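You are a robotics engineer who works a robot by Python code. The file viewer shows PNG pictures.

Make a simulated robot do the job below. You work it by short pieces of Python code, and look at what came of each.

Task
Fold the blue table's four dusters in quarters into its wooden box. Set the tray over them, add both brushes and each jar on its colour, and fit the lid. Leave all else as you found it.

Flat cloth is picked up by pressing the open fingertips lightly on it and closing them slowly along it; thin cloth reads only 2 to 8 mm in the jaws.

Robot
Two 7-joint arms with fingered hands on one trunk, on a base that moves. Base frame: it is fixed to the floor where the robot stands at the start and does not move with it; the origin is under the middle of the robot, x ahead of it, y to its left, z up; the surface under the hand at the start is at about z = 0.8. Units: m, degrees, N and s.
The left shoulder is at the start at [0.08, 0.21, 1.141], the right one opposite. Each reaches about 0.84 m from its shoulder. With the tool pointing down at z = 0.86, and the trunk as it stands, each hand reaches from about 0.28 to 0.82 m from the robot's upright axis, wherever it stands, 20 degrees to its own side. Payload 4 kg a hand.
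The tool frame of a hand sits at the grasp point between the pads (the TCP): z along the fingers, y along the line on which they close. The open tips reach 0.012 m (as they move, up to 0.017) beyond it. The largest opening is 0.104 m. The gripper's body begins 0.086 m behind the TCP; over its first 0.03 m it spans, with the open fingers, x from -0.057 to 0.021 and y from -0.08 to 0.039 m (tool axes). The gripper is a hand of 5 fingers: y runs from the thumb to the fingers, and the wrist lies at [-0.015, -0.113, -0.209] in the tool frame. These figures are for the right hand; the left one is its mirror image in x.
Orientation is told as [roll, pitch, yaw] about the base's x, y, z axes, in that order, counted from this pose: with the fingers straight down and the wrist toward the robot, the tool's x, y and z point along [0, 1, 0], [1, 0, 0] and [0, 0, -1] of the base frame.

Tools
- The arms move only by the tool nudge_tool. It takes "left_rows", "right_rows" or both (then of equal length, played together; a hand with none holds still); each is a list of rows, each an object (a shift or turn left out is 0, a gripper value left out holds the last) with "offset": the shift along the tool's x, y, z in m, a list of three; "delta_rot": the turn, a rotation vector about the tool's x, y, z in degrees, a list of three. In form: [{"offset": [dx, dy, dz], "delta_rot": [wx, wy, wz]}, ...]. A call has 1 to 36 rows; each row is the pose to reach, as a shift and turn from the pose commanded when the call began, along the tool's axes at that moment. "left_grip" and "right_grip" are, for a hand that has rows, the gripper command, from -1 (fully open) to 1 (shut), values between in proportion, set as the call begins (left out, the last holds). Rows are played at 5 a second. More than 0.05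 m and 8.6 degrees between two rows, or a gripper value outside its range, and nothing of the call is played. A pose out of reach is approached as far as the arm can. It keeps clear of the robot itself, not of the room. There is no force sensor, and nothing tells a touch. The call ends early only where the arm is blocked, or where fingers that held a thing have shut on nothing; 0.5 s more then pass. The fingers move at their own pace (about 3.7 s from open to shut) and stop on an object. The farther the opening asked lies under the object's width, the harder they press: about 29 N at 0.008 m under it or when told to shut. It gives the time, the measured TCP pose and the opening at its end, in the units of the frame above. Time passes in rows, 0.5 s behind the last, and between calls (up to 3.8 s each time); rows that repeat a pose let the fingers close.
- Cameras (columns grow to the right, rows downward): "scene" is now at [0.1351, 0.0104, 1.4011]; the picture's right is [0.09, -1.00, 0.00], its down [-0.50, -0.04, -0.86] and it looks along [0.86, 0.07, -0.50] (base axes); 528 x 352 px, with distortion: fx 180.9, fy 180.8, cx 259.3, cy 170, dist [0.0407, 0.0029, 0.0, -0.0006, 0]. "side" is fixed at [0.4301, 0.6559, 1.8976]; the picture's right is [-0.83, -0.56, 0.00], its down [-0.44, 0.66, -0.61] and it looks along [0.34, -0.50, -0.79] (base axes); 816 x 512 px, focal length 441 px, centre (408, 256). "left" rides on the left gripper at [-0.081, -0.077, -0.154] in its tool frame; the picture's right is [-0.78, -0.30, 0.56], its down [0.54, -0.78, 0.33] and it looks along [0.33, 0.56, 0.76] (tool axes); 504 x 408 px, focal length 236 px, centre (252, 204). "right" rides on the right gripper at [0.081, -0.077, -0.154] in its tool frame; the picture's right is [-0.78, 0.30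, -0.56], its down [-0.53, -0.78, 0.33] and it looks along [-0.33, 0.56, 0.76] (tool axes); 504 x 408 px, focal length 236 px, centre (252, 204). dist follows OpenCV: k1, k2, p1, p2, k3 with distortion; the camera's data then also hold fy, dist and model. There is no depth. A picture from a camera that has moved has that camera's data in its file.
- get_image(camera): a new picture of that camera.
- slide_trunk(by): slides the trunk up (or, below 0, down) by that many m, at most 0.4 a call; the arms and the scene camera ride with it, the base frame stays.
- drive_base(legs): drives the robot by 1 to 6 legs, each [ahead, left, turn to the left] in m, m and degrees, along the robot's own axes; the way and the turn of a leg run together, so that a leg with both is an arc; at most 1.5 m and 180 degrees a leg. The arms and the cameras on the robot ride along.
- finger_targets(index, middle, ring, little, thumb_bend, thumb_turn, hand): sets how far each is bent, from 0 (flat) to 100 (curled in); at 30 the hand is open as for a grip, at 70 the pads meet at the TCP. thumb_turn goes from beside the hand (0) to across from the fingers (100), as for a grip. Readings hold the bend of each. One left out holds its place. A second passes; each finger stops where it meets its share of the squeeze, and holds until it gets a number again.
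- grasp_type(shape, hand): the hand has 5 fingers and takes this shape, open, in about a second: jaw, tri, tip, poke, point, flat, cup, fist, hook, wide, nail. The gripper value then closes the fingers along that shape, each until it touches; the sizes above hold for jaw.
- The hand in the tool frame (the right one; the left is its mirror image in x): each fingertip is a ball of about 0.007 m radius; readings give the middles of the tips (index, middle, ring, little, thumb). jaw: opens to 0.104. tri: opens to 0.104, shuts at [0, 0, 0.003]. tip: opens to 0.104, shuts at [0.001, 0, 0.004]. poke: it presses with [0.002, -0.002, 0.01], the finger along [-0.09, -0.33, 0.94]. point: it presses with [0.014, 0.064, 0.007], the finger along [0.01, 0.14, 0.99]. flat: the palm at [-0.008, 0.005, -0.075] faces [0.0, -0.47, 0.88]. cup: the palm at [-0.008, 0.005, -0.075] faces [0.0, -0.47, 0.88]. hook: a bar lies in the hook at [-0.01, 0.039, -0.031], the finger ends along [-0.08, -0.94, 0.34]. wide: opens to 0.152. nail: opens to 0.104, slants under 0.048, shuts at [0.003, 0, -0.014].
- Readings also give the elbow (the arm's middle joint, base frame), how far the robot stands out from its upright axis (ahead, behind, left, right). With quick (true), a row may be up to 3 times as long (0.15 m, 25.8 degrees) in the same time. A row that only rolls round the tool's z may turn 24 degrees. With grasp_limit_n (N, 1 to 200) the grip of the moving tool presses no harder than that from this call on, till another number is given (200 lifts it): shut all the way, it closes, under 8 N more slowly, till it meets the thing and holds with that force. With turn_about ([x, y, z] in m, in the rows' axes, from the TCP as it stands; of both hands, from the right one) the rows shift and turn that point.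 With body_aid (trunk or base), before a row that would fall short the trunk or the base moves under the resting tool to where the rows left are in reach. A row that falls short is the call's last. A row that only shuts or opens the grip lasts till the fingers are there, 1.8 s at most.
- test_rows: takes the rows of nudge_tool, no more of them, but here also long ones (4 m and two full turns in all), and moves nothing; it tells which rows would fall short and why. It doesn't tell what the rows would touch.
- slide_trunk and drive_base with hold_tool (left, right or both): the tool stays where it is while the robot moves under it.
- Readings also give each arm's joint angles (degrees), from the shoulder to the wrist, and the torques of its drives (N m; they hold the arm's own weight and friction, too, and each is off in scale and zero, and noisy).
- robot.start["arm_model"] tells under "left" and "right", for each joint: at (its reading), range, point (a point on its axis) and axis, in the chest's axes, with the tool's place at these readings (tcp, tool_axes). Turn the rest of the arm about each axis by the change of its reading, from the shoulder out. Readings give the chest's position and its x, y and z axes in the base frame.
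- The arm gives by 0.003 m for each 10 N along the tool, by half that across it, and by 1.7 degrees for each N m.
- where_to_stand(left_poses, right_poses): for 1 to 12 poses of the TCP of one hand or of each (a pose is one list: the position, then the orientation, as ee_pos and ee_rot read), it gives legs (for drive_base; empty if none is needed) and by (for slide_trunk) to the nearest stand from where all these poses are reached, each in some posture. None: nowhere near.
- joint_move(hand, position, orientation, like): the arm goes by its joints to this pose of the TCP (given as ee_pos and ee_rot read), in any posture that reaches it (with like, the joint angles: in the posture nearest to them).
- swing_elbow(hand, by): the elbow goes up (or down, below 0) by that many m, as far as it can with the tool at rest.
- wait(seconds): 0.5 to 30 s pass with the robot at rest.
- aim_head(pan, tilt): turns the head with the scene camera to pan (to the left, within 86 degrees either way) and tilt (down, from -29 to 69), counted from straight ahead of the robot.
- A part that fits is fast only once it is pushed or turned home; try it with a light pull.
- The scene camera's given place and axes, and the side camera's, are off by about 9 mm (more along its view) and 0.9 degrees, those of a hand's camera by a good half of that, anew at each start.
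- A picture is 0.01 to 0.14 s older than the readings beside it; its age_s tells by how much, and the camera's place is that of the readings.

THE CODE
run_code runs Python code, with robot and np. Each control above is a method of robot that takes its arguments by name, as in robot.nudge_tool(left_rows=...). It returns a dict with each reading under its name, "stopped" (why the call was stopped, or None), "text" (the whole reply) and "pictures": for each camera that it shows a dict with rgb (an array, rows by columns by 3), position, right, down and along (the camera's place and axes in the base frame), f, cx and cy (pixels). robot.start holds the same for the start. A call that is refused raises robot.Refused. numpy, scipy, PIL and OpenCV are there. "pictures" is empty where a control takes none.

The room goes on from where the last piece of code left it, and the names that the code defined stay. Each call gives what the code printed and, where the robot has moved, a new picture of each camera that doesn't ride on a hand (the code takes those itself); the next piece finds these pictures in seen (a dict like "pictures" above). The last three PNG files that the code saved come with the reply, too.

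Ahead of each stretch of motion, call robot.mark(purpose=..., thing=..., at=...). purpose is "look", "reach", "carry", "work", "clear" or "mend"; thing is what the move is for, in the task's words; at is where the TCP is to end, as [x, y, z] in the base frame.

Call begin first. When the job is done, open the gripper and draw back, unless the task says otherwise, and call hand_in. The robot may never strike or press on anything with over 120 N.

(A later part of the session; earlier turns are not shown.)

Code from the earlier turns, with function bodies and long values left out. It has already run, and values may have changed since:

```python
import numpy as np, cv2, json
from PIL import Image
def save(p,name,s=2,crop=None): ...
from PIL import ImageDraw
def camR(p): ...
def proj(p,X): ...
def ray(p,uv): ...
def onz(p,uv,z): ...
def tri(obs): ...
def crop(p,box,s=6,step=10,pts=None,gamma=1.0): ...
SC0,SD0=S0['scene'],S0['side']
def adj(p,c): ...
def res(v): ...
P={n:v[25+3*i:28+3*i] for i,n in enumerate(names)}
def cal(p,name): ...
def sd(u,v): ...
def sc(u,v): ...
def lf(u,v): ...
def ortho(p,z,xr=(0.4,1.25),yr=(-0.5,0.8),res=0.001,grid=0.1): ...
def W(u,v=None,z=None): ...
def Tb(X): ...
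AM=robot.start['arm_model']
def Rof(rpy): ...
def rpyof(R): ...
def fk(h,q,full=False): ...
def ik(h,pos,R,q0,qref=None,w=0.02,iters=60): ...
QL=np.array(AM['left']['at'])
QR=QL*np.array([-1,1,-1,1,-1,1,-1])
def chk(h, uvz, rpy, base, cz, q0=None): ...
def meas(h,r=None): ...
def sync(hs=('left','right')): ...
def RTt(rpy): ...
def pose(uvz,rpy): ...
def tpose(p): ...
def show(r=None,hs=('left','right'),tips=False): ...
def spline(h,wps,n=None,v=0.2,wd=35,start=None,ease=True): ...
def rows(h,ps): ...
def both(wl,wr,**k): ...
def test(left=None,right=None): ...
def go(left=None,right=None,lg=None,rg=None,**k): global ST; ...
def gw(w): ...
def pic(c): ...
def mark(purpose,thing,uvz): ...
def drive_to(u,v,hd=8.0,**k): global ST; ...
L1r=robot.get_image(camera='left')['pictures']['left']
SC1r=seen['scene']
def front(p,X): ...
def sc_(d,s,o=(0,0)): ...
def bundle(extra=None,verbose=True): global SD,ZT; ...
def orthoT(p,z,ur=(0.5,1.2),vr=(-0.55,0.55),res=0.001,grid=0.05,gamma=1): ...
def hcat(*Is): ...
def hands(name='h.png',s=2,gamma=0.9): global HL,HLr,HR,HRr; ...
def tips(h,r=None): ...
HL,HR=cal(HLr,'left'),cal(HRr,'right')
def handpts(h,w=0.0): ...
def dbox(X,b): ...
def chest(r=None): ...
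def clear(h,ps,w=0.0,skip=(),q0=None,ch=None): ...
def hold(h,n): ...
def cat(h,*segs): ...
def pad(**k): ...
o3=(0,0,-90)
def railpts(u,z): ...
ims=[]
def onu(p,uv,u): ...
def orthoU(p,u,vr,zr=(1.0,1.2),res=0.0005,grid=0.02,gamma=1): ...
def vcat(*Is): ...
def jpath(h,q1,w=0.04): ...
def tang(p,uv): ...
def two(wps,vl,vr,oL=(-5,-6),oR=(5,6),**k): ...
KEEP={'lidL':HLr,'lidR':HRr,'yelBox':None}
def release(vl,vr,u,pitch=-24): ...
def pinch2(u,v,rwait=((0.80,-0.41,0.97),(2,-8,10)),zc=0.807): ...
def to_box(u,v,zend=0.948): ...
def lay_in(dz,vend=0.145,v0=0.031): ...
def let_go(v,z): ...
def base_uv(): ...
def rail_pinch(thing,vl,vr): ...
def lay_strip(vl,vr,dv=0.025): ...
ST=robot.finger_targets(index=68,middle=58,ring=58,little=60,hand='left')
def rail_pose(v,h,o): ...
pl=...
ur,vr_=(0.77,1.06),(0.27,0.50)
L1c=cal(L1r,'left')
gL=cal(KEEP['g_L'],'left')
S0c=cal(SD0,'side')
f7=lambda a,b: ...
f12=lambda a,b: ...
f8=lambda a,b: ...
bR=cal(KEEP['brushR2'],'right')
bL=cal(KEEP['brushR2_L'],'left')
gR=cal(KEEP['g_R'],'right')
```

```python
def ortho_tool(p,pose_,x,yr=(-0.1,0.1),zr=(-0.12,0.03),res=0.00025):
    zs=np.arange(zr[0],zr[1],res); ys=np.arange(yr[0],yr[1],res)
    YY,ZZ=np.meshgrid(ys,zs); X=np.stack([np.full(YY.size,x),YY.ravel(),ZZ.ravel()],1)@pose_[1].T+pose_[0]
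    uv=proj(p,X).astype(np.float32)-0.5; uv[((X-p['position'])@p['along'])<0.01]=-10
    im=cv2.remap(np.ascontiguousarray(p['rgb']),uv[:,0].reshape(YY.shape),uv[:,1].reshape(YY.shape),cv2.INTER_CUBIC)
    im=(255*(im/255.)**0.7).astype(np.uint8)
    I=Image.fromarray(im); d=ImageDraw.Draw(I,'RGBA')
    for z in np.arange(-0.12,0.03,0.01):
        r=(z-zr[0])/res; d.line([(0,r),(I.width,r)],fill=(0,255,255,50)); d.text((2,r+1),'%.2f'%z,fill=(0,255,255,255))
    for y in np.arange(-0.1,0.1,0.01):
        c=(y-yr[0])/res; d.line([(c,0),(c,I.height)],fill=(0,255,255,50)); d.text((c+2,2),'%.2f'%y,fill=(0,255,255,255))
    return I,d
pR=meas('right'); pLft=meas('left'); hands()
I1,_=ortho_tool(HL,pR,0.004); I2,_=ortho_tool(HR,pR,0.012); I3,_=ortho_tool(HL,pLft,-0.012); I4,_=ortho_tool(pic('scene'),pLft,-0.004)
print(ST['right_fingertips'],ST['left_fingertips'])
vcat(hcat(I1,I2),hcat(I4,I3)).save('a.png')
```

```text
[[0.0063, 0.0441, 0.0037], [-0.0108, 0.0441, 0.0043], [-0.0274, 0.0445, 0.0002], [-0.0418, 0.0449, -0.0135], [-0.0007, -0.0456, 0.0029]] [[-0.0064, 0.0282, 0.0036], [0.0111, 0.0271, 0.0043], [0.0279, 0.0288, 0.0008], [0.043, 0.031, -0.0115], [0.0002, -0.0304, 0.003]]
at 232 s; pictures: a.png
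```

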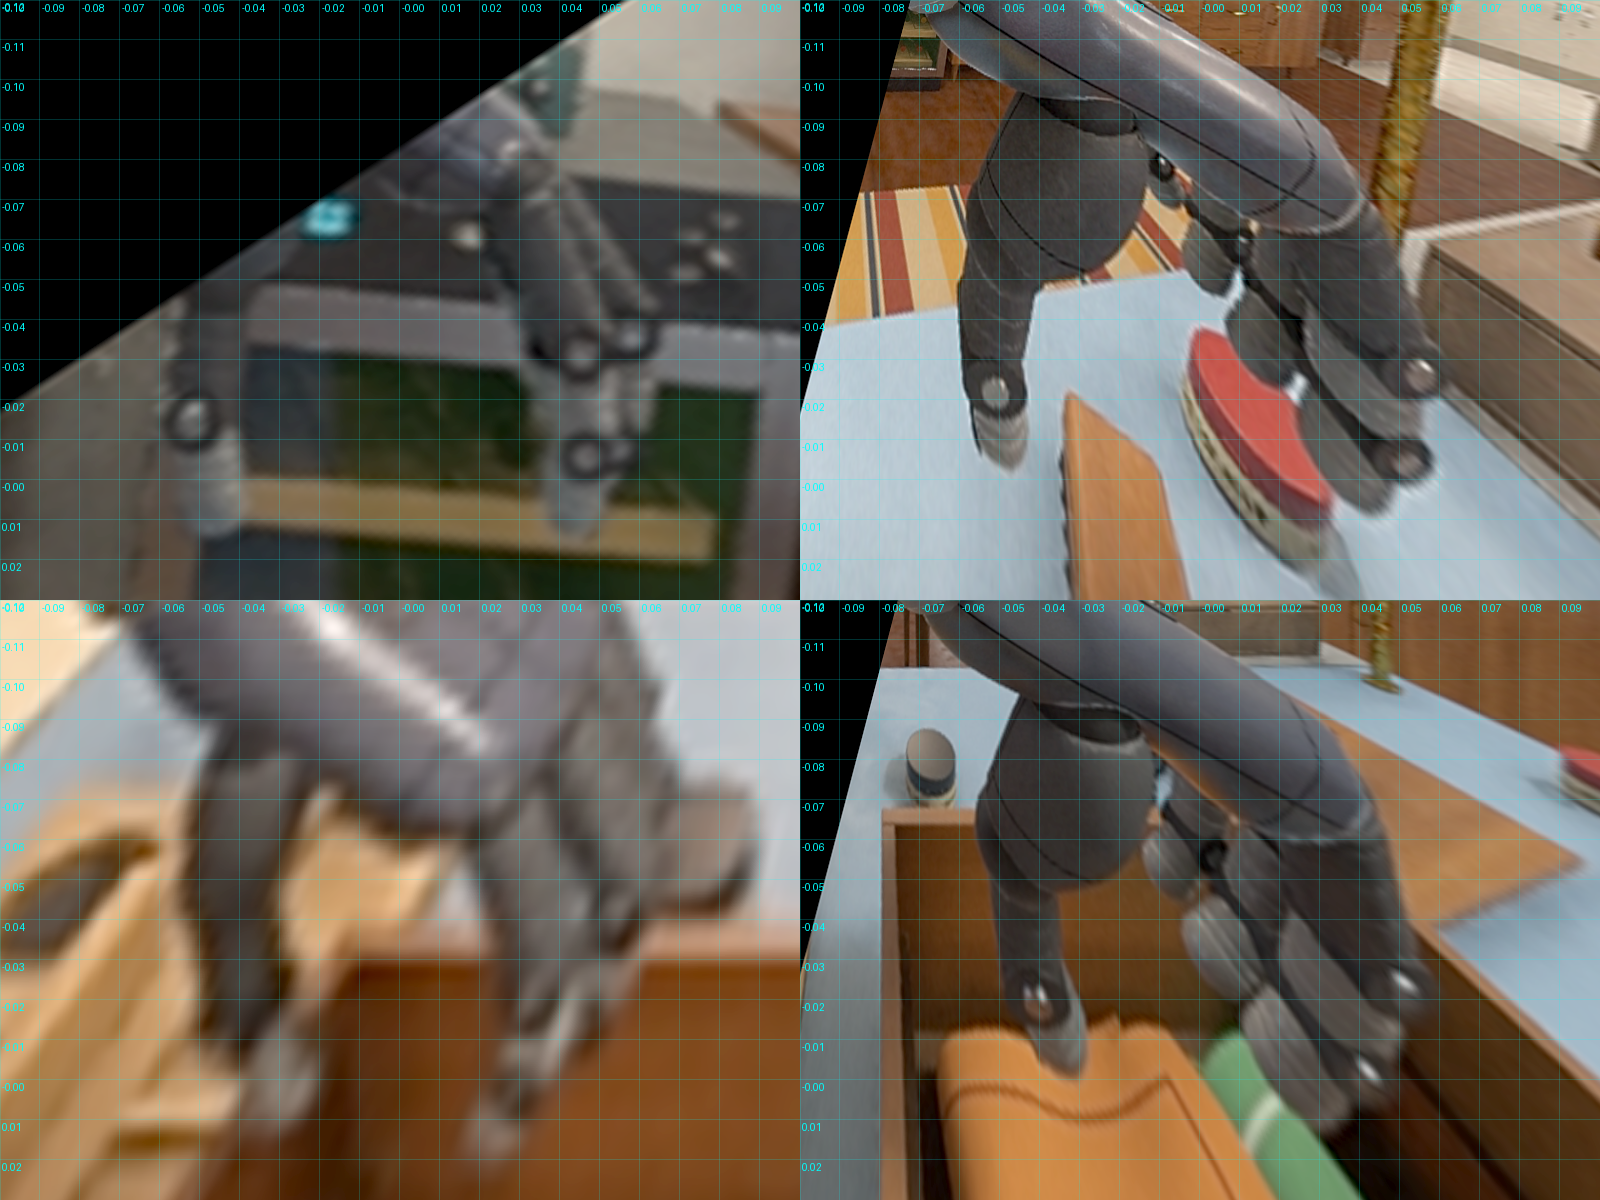

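```python
show(tips=True)
SD=pic('side'); SC=pic('scene')
hands()
hcat(crop(SD,(0,0,816,512),1,50),crop(SC,(0,0,528,352),2,50)).save('a.png')
hcat(crop(HL,(0,0,504,408),2,40),crop(HR,(0,0,504,408),2,40)).save('b.png')
print(list(KEEP.keys()))
```

```text
t 232.5 stopped None base [ 0.206 -0.122] 8.0 chest z 1.2537
  left [0.7649 0.1656 0.9958] [  0.1   0.2 -90. ] dev mm [-0.1  0.6  0.8] w 0.0437 q [46.6, 85.7, -92.6, 51.1, 125.2, -83.2, -89.4] elb [0.48 0.32 1.23]
    bend [54.0, 54.0, 54.0, 53.0, 52.0, 100.0] tips [[-0.0064, 0.0282, 0.0036], [0.0111, 0.0271, 0.0043], [0.0279, 0.0288, 0.0008], [0.043, 0.031, -0.0115], [0.0002, -0.0304, 0.003]] tq [1.59, 15.56, 4.13, 0.82, 0.85, 0.09, 0.0]
  right [ 0.8013 -0.4082  0.9698] [ 1.7 -8.  10.1] dev mm [ 1.3  1.8 -0.2] w 0.0738 q [-17.4, 45.0, 55.2, 88.1, -2.1, -84.9, -48.8] elb [ 0.48 -0.25  1.03]
    bend [42.0, 41.0, 41.0, 42.0, 42.0, 99.0] tips [[0.0063, 0.0441, 0.0037], [-0.0108, 0.0441, 0.0043], [-0.0274, 0.0445, 0.0002], [-0.0418, 0.0449, -0.0135], [-0.0007, -0.0456, 0.0029]] tq [0.26, 11.77, -3.6, 3.96, 0.66, 0.6, -0.06]
['lidL', 'lidR', 'yelBox', 'brushR', 'brushR_L', 'g_L', 'g_R', 'or_L', 'or_R', 'or_S', 'or2_L', 'or2_R', 'brushR2', 'brushR2_L', 'pile_L']
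at 232 s; pictures: a.png
```

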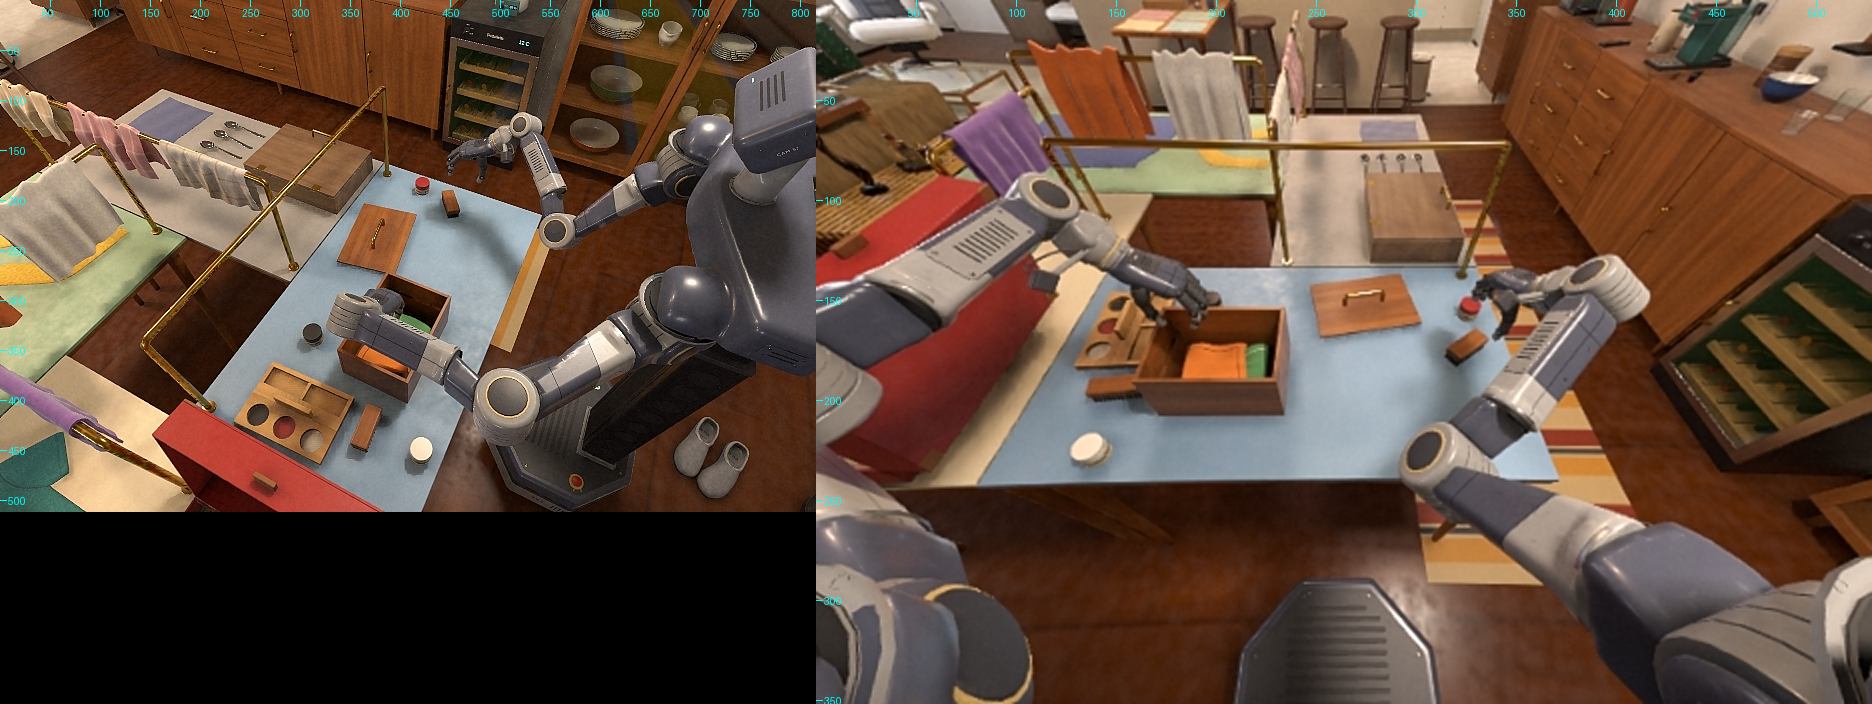

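View /workdir/runs/start0/b.png

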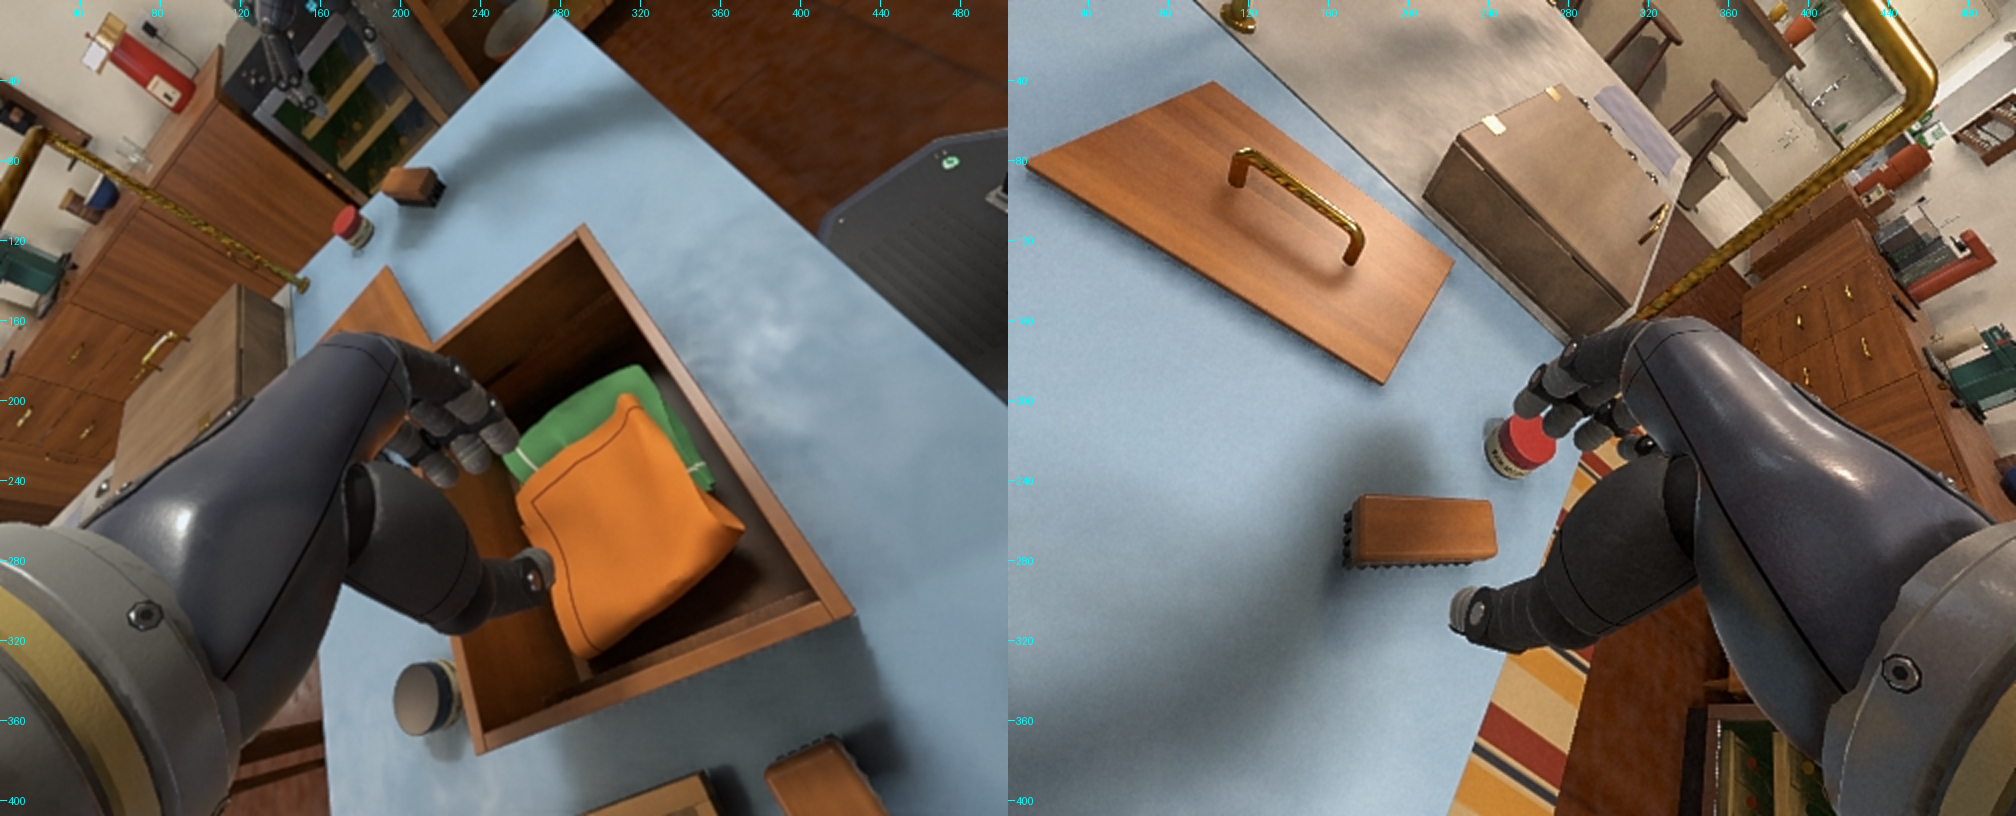

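```python
print(AM['left']['range'],AM['right']['range'])
print('QL',QL,'QR',QR)
for base in [(0.33,-0.12),(0.33,-0.05),(0.35,-0.18)]:
    for cz in (1.25,1.18):
        print(base,cz)
        for uvz,rpy in [((0.915,0.382,0.835),(0,0,92)),((0.915,0.382,0.98),(0,0,92)),((0.84,0.25,0.99),(0,0,45)),((0.7715,0.118,0.99),(0,0,0)),((0.7715,0.118,0.89),(0,0,0))]:
            print('   ',uvz,rpy,chk('left',uvz,rpy,base,cz))
print(ST['text'])
```

```text
[[-107.0, 107.0], [-66.0, 124.0], [-147.0, 147.0], [2.0, 147.0], [-164.0, 164.0], [-115.0, 115.0], [-172.0, 172.0]] [[-107.0, 107.0], [-66.0, 124.0], [-147.0, 147.0], [2.0, 147.0], [-164.0, 164.0], [-115.0, 115.0], [-172.0, 172.0]]
QL [ 55.15  83.13 -52.47  96.29  64.54 -96.48  28.89] QR [-55.15  83.13  52.47  96.29 -64.54 -96.48 -28.89]
(0.33, -0.12) 1.25
    (0.915, 0.382, 0.835) (0, 0, 92) left e=0.000/0.0 q=[27.0, 54.0, -25.0, 31.0, -17.0, -77.0, 84.0] elbow=[0.61 0.2  1.06]
    (0.915, 0.382, 0.98) (0, 0, 92) left e=0.000/0.0 q=[29.0, 61.0, -23.0, 48.0, -16.0, -97.0, 73.0] elbow=[0.62 0.22 1.09]
    (0.84, 0.25, 0.99) (0, 0, 45) left e=0.000/0.0 q=[44.0, 38.0, -39.0, 99.0, 0.0, -101.0, 40.0] elbow=[0.52 0.22 1.  ]
    (0.7715, 0.118, 0.99) (0, 0, 0) left e=0.000/0.0 q=[64.0, 34.0, -65.0, 121.0, 26.0, -95.0, 20.0] elbow=[0.46 0.24 1.  ]
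    (0.7715, 0.118, 0.89) (0, 0, 0) left e=0.000/0.0 q=[86.0, 30.0, -95.0, 113.0, 19.0, -73.0, 20.0] elbow=[0.4  0.24 0.99]
(0.33, -0.12) 1.18
    (0.915, 0.382, 0.835) (0, 0, 92) left e=0.000/0.0 q=[28.0, 56.0, -22.0, 42.0, -18.0, -88.0, 78.0] elbow=[0.61 0.21 1.  ]
    (0.915, 0.382, 0.98) (0, 0, 92) left e=0.000/0.0 q=[30.0, 68.0, -26.0, 49.0, -12.0, -104.0, 70.0] elbow=[0.64 0.23 1.05]
    (0.84, 0.25, 0.99) (0, 0, 45) left e=0.000/0.0 q=[55.0, 61.0, -57.0, 100.0, 25.0, -107.0, 56.0] elbow=[0.54 0.31 1.03]
    (0.7715, 0.118, 0.99) (0, 0, 0) left e=0.000/0.0 q=[65.0, 64.0, -69.0, 122.0, 50.0, -94.0, 40.0] elbow=[0.5  0.34 1.04]
    (0.7715, 0.118, 0.89) (0, 0, 0) left e=0.000/0.0 q=[62.0, 22.0, -61.0, 119.0, 18.0, -92.0, 10.0] elbow=[0.44 0.19 0.9 ]
(0.33, -0.05) 1.25
    (0.915, 0.382, 0.835) (0, 0, 92) left e=0.000/0.0 q=[21.0, 49.0, -22.0, 40.0, -20.0, -85.0, 88.0] elbow=[0.6  0.24 1.04]
    (0.915, 0.382, 0.98) (0, 0, 92) left e=0.000/0.0 q=[23.0, 57.0, -24.0, 55.0, -17.0, -105.0, 78.0] elbow=[0.63 0.26 1.07]
    (0.84, 0.25, 0.99) (0, 0, 45) left e=0.000/0.0 q=[39.0, 39.0, -47.0, 102.0, -1.0, -107.0, 52.0] elbow=[0.54 0.28 1.01]
    (0.7715, 0.118, 0.99) (0, 0, 0) left e=0.000/0.0 q=[52.0, 39.0, -71.0, 122.0, 21.0, -97.0, 37.0] elbow=[0.51 0.32 1.01]
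    (0.7715, 0.118, 0.89) (0, 0, 0) left e=0.000/0.0 q=[72.0, 16.0, -87.0, 114.0, 4.0, -79.0, 21.0] elbow=[0.41 0.24 0.96]
(0.33, -0.05) 1.18
    (0.915, 0.382, 0.835) (0, 0, 92) left e=0.000/0.0 q=[22.0, 51.0, -21.0, 50.0, -20.0, -95.0, 82.0] elbow=[0.61 0.25 0.98]
    (0.915, 0.382, 0.98) (0, 0, 92) left e=0.000/0.0 q=[27.0, 66.0, -31.0, 57.0, -9.0, -113.0, 77.0] elbow=[0.64 0.29 1.04]
    (0.84, 0.25, 0.99) (0, 0, 45) left e=0.000/0.0 q=[51.0, 71.0, -70.0, 103.0, 35.0, -108.0, 76.0] elbow=[0.57 0.39 1.08]
    (0.7715, 0.118, 0.99) (0, 0, 0) left e=0.000/0.0 q=[52.0, 71.0, -74.0, 123.0, 48.0, -95.0, 58.0] elbow=[0.57 0.39 1.08]
    (0.7715, 0.118, 0.89) (0, 0, 0) left e=0.000/0.0 q=[51.0, 25.0, -67.0, 120.0, 10.0, -94.0, 25.0] elbow=[0.47 0.26 0.91]
(0.35, -0.18) 1.25
    (0.915, 0.382, 0.835) (0, 0, 92) left e=0.000/0.0 q=[33.0, 56.0, -25.0, 28.0, -16.0, -72.0, 79.0] elbow=[0.62 0.17 1.07]
    (0.915, 0.382, 0.98) (0, 0, 92) left e=0.000/0.0 q=[35.0, 62.0, -22.0, 46.0, -15.0, -92.0, 68.0] elbow=[0.63 0.18 1.09]
    (0.84, 0.25, 0.99) (0, 0, 45) left e=0.000/0.0 q=[49.0, 36.0, -32.0, 99.0, 2.0, -97.0, 29.0] elbow=[0.53 0.16 1.  ]
    (0.7715, 0.118, 0.99) (0, 0, 0) left e=0.000/0.0 q=[69.0, 27.0, -53.0, 121.0, 29.0, -97.0, 1.0] elbow=[0.46 0.15 0.98]
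    (0.7715, 0.118, 0.89) (0, 0, 0) left e=0.000/0.0 q=[95.0, 49.0, -104.0, 114.0, 33.0, -61.0, 25.0] elbow=[0.39 0.26 1.06]
(0.35, -0.18) 1.18
    (0.915, 0.382, 0.835) (0, 0, 92) left e=0.000/0.0 q=[34.0, 57.0, -22.0, 40.0, -17.0, -83.0, 73.0] elbow=[0.62 0.17 1.  ]
    (0.915, 0.382, 0.98) (0, 0, 92) left e=0.000/0.0 q=[36.0, 69.0, -24.0, 47.0, -12.0, -99.0, 65.0] elbow=[0.64 0.2  1.06]
    (0.84, 0.25, 0.99) (0, 0, 45) left e=0.000/0.0 q=[60.0, 55.0, -48.0, 100.0, 21.0, -105.0, 42.0] elbow=[0.53 0.24 1.  ]
    (0.7715, 0.118, 0.99) (0, 0, 0) left e=0.000/0.0 q=[76.0, 57.0, -63.0, 122.0, 52.0, -95.0, 25.0] elbow=[0.47 0.27 1.01]
    (0.7715, 0.118, 0.89) (0, 0, 0) left e=0.000/0.0 q=[65.0, 17.0, -46.0, 120.0, 22.0, -94.0, -8.0] elbow=[0.44 0.1  0.89]
t: 232.5
left_ee_pos: [0.7344, 0.2704, 0.9958]
left_ee_rot: [0.1, 0.2, -82.0]
left_gripper_width: 0.0437
left_shape: jaw
left_bend: [54.0, 54.0, 54.0, 53.0, 52.0, 100.0]
left_fingertips: [[-0.0064, 0.0282, 0.0036], [0.0111, 0.0271, 0.0043], [0.0279, 0.0288, 0.0008], [0.043, 0.031, -0.0115], [0.0002, -0.0304, 0.003]]
left_joint angles: [46.6, 85.7, -92.6, 51.1, 125.2, -83.2, -89.4]
left_joint torques: [1.59, 15.56, 4.13, 0.82, 0.85, 0.09, 0.0]
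left_elbow: [0.43, 0.385, 1.232]
right_ee_pos: [0.8503, -0.2927, 0.9698]
right_ee_rot: [1.7, -8.0, 18.1]
right_gripper_width: 0.0738
right_shape: jaw
right_bend: [42.0, 41.0, 41.0, 42.0, 42.0, 99.0]
right_fingertips: [[0.0063, 0.0441, 0.0037], [-0.0108, 0.0441, 0.0043], [-0.0274, 0.0445, 0.0002], [-0.0418, 0.0449, -0.0135], [-0.0007, -0.0456, 0.0029]]
right_joint angles: [-17.4, 45.0, 55.2, 88.1, -2.1, -84.9, -48.8]
right_joint torques: [0.26, 11.77, -3.6, 3.96, 0.66, 0.6, -0.06]
right_elbow: [0.51, -0.184, 1.034]
left joints allow a turn about the tool's z of: [50.0, -60.0]
trunk travel left (down, up): [-0.629, 0.211]
robot x, y, heading: [0.2205, -0.0923, 8.0]
stands out: [0.66, 0.27, 0.5, 0.39]
chest position: [0.2278, -0.0889, 1.2537]
chest axes: [[0.99, 0.1412, -0.0031], [-0.1412, 0.99, -0.0007], [0.003, 0.0012, 1.0]]
head pan, tilt: [0.1, 50.1]
at 232 s; pictures: none, as the robot has not moved
```

```python
KEEP['L232']=HLr; KEEP['R232']=HRr
def K(n): 
    p=KEEP[n]; 
    return p
for n,p in KEEP.items():
    print(n,p['rgb'].shape,Tb(np.array(p['position'])).round(3),proj(p,W([0.86,-0.42,0.84])).round(0),proj(p,W([0.735,0.36,0.84])).round(0))
ims=[]
for p in (HR,cal(KEEP['g_R'],'right'),cal(KEEP['brushR'],'right'),HL):
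    ims.append(orthoT(p,0.838,(0.78,0.94),(-0.50,-0.34),0.00035,0.02,0.8))
hcat(*ims).save('a.png')
```

```text
lidL (408, 504, 3) [ 0.857 -0.264  1.361] [[558. 346.]] [[133. 656.]]
lidR (408, 504, 3) [ 0.859 -0.353  1.362] [[103. 414.]] [[-1494.    99.]]
Traceback (most recent call last):
  File "code78", line 7, in <module>
    print(n,p['rgb'].shape,Tb(np.array(p['position'])).round(3),proj(p,W([0.86,-0.42,0.84])).round(0),proj(p,W([0.735,0.36,0.84])).round(0))
            ~^^^^^^^
TypeError: 'NoneType' object is not subscriptable
at 232 s; pictures: none, as the robot has not moved
```

```python
for n,p in KEEP.items():
    if p is None: continue
    print(n,p['rgb'].shape,Tb(np.array(p['position'])).round(3),proj(p,W([0.86,-0.42,0.84])).round(0),proj(p,W([0.735,0.36,0.84])).round(0))
ims=[]
for p in (HR,cal(KEEP['g_R'],'right'),cal(KEEP['brushR'],'right'),HL):
    ims.append(orthoT(p,0.838,(0.78,0.94),(-0.50,-0.34),0.00035,0.02,0.8))
hcat(*ims).save('a.png')
```

```text
lidL (408, 504, 3) [ 0.857 -0.264  1.361] [[558. 346.]] [[133. 656.]]
lidR (408, 504, 3) [ 0.859 -0.353  1.362] [[103. 414.]] [[-1494.    99.]]
brushR (408, 504, 3) [ 0.69  -0.352  1.114] [[219. 252.]] [[-1552.  -762.]]
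brushR_L (408, 504, 3) [ 0.686 -0.129  0.968] [[135. 141.]] [[  19. -423.]]
g_L (408, 504, 3) [ 0.728 -0.059  1.359] [[601. 196.]] [[222. 485.]]
g_R (408, 504, 3) [ 0.73  -0.146  1.36 ] [[240. 375.]] [[-388.  186.]]
or_L (408, 504, 3) [0.995 0.337 1.35 ] [[2501.   -8.]] [[787. 923.]]
or_R (408, 504, 3) [0.996 0.254 1.35 ] [[395. 676.]] [[-566.  911.]]
or_S (352, 528, 3) [0.472 0.199 1.478] [[414. 197.]] [[214. 227.]]
or2_L (408, 504, 3) [0.913 0.328 1.422] [[1460.  113.]] [[588. 652.]]
or2_R (408, 504, 3) [0.915 0.241 1.422] [[356. 587.]] [[-261.  612.]]
brushR2 (408, 504, 3) [ 0.691 -0.351  1.114] [[219. 252.]] [[-1628.  -804.]]
brushR2_L (408, 504, 3) [ 0.683 -0.13   0.969] [[132. 142.]] [[  20. -437.]]
pile_L (408, 504, 3) [0.683 0.243 1.15 ] [[194.  90.]] [[460. 479.]]
L232 (408, 504, 3) [0.683 0.243 1.15 ] [[194.  90.]] [[460. 479.]]
R232 (408, 504, 3) [ 0.692 -0.349  1.114] [[220. 253.]] [[-1647.  -815.]]
at 232 s; pictures: a.png
```

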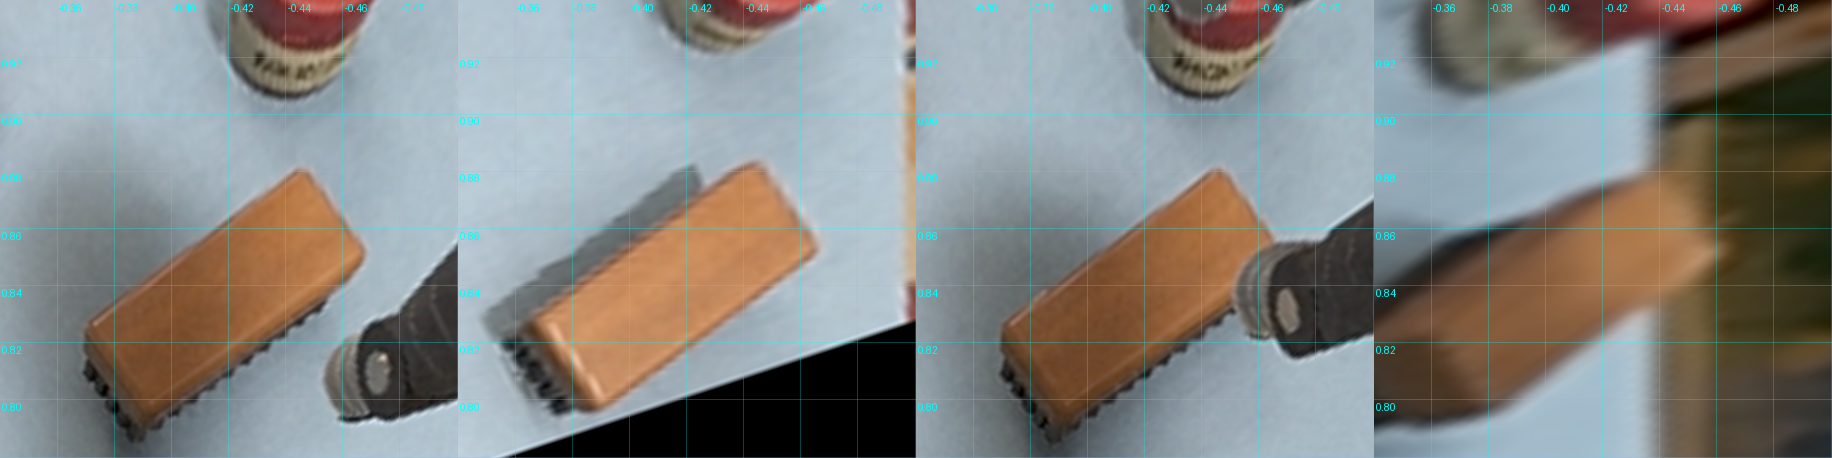

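```python
def wire(p,segs,box,s=6,gamma=0.8,col=(0,255,0)):
    I=crop(p,box,s,20,gamma=gamma); d=ImageDraw.Draw(I,'RGBA')
    for a,b in segs:
        X=np.linspace(a,b,8); uv=(proj(p,W(X))-box[:2])*s
        d.line([tuple(x) for x in uv],fill=col+(170,))
    return I
def blk(c,yaw,L,Wd,zs):
    a=np.radians(yaw); ey=np.array([np.cos(a),np.sin(a)]); ex=np.array([-np.sin(a),np.cos(a)])
    C=[np.array(c)+sx*L/2*ex+sy*Wd/2*ey for sx,sy in((1,1),(1,-1),(-1,-1),(-1,1))]
    S=[]
    for z in zs:
        for i in range(4): S.append((np.r_[C[i],z],np.r_[C[(i+1)%4],z]))
    for i in range(4): S.append((np.r_[C[i],min(zs)],np.r_[C[i],max(zs)]))
    return S
def around(p,X,r):
    c=proj(p,W(X))[0]; h,w=p['rgb'].shape[:2]
    x0=int(max(0,min(w-2*r,c[0]-r))); y0=int(max(0,min(h-2*r,c[1]-r))); return (x0,y0,x0+2*r,y0+2*r)
S=blk((0.840,-0.4195),36,0.095,0.036,(0.8,0.816,0.837))
X=(0.84,-0.42,0.82)
V=[(HR,50,5),(cal(KEEP['g_R'],'right'),31,8),(cal(KEEP['brushR_L'],'left'),41,6),(HL,25,10),(SD,25,10),(SC,25,10)]
ims=[wire(p,S,around(p,X,r),s) for p,r,s in V]
vcat(hcat(*ims[:3]),hcat(*ims[3:])).save('a.png')
```

```text
at 232 s; pictures: a.png
```

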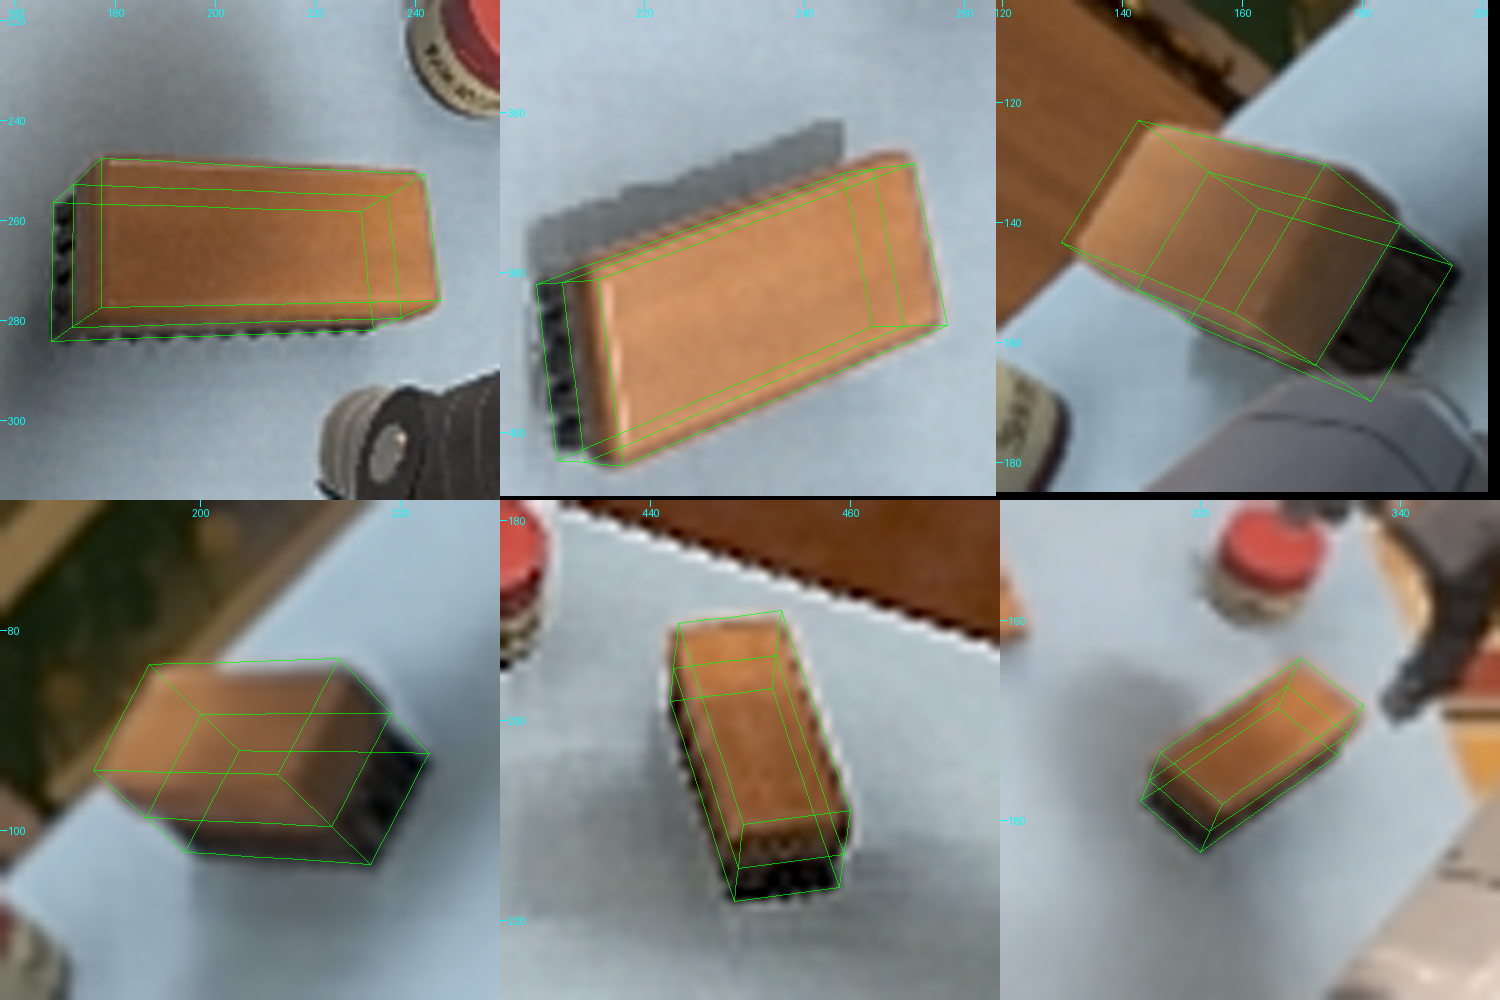

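```python
KEEP['L232_pose']=None
del KEEP['L232_pose']
POSE232={'left':meas('left'),'right':meas('right')}; TIPS232={h:np.array(ST[h+'_fingertips']) for h in('left','right')}
hcat(crop(HR,(200,140,400,340),5,20,gamma=0.55,pts=proj(HR,tips('right'))),crop(HL,(110,150,310,350),5,20,gamma=0.55,pts=proj(HL,tips('left')))).save('a.png')
Xr=Tb(meas('right')[0])+[0,0,0.04]; Xl=Tb(meas('left')[0])+[0,0,0.04]
hcat(crop(SD,around(SD,Xr,35),8,20,gamma=0.6,pts=proj(SD,tips('right'))),crop(SC,around(SC,Xr,35),8,20,gamma=0.6,pts=proj(SC,tips('right'))),crop(SC,around(SC,Xl,35),8,20,gamma=0.6,pts=proj(SC,tips('left')))).save('b.png')
p=cal(KEEP['brushR2_L'],'left'); print(proj(p,tips('right')))
crop(HL,(100,0,220,80),9,20,gamma=0.55,pts=proj(HL,tips('right'))).save('c.png')
```

```text
[[ 9.59540557 66.23957631]
 [14.99927338 61.5709222 ]
 [13.53454759 52.9461441 ]
 [-0.76001441 35.06049751]
 [88.40268745 -3.21953399]]
at 232 s; pictures: a.png, b.png, c.png
```

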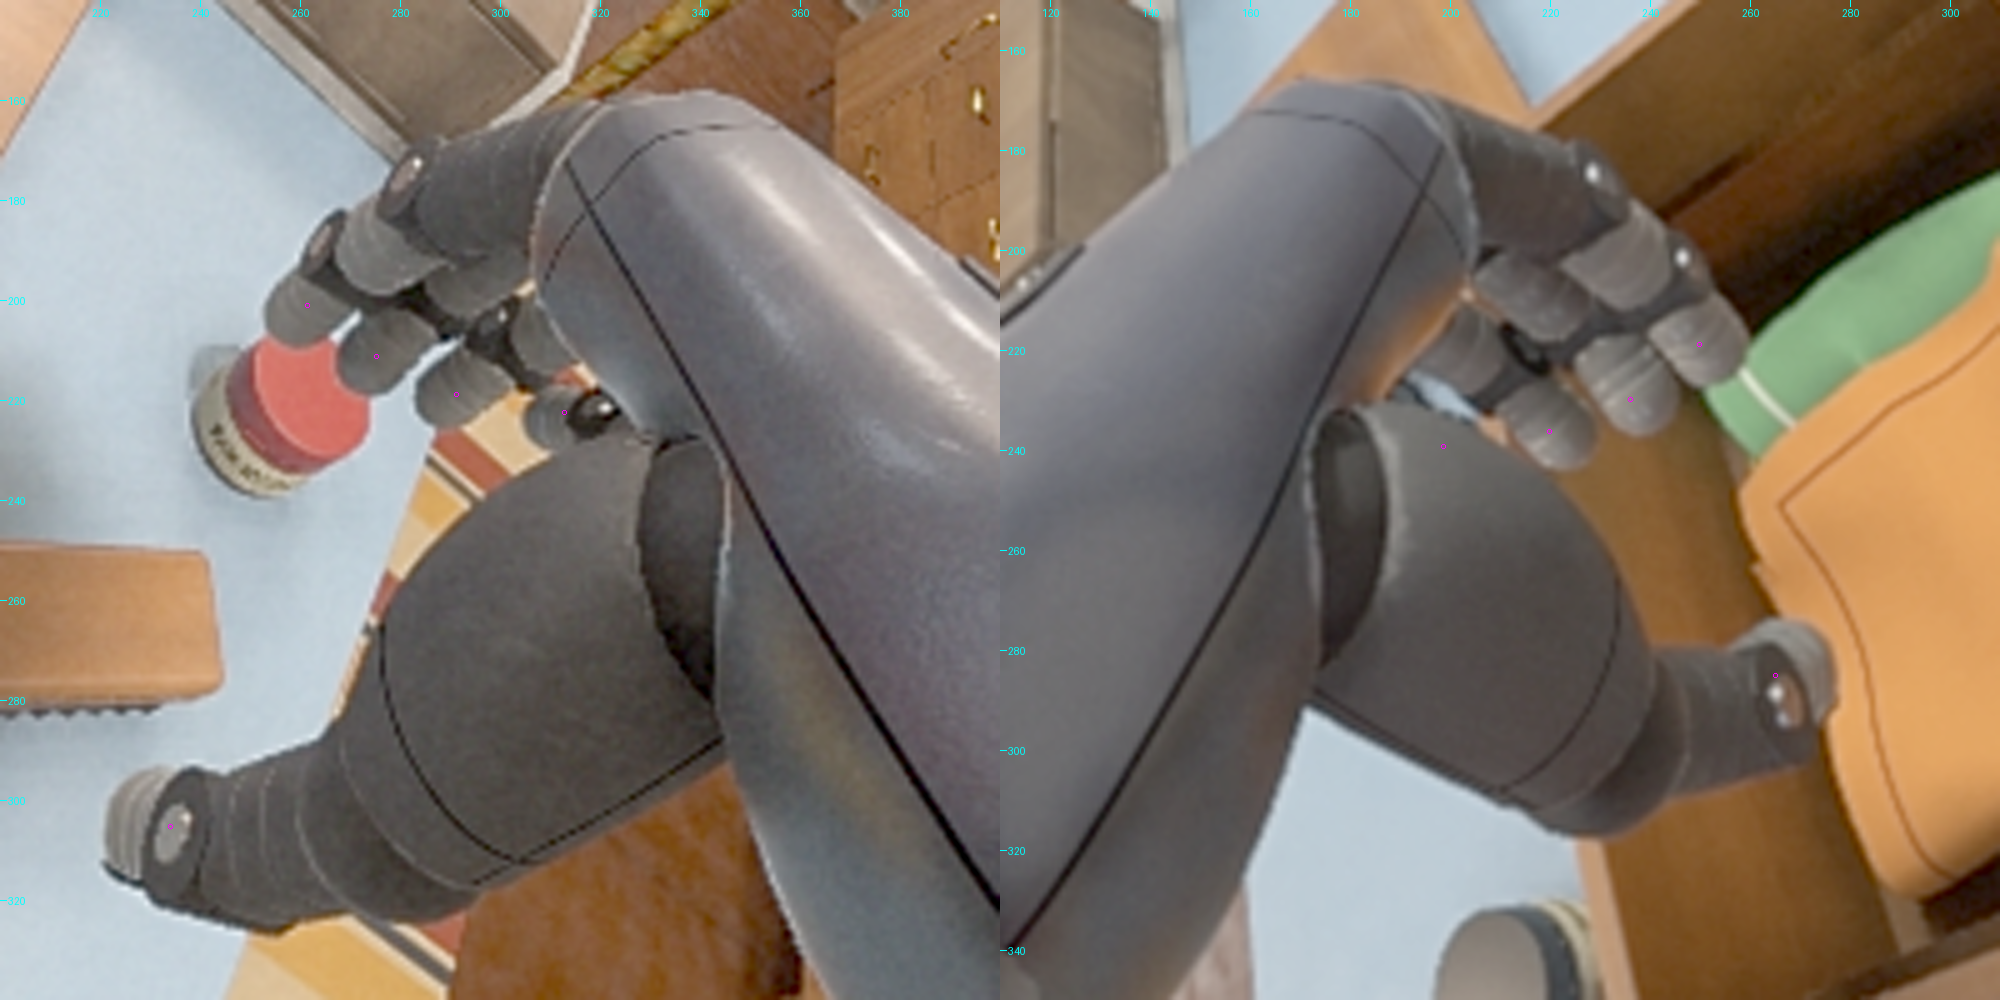

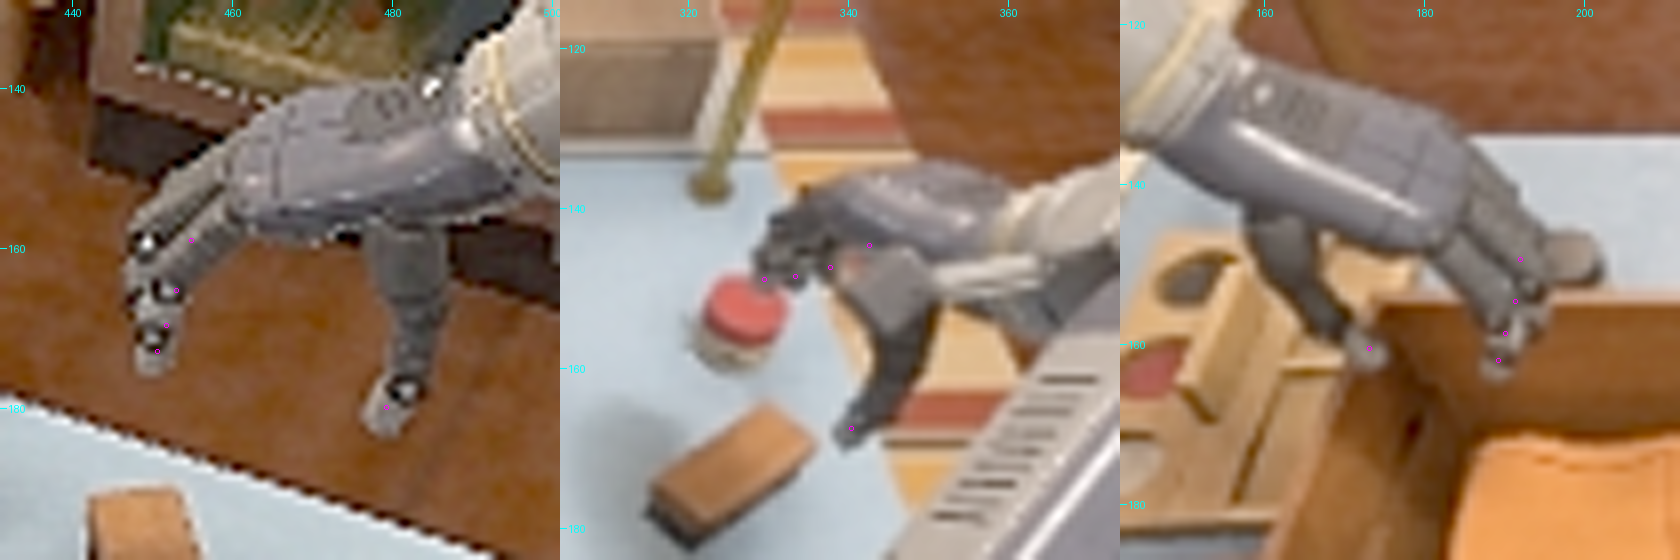

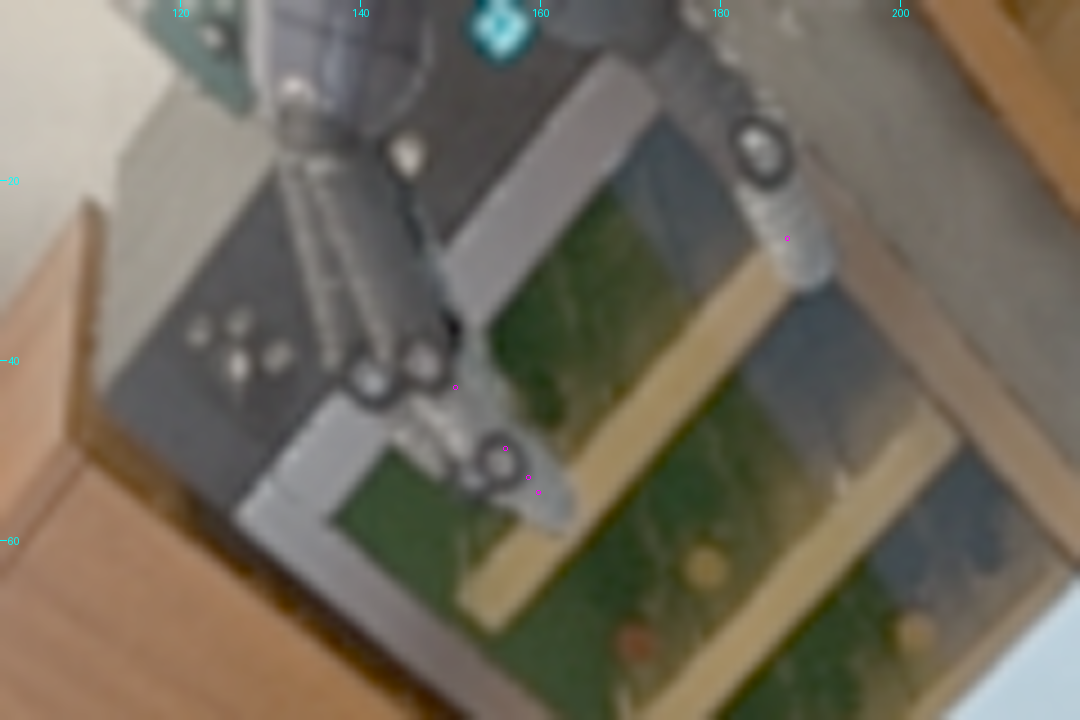

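```python
I1,_=ortho_tool(HL,POSE232['right'],0.008,res=0.00025)
I2,_=ortho_tool(SD,POSE232['right'],0.008,res=0.00025)
I3,_=ortho_tool(SC,POSE232['left'],-0.008,res=0.00025)
print([(POSE232['right'][1].T@(np.array(p['position'])-POSE232['right'][0])).round(3) for p in (HL,SD)], (POSE232['left'][1].T@(np.array(SC['position'])-POSE232['left'][0])).round(3))
hcat(I1,I2).save('a.png'); I3.save('b.png')
```

```text
[array([ 0.669,  0.019, -0.166]), array([ 1.057,  0.026, -0.89 ])] [-0.44   0.276 -0.49 ]
at 232 s; pictures: a.png, b.png
```

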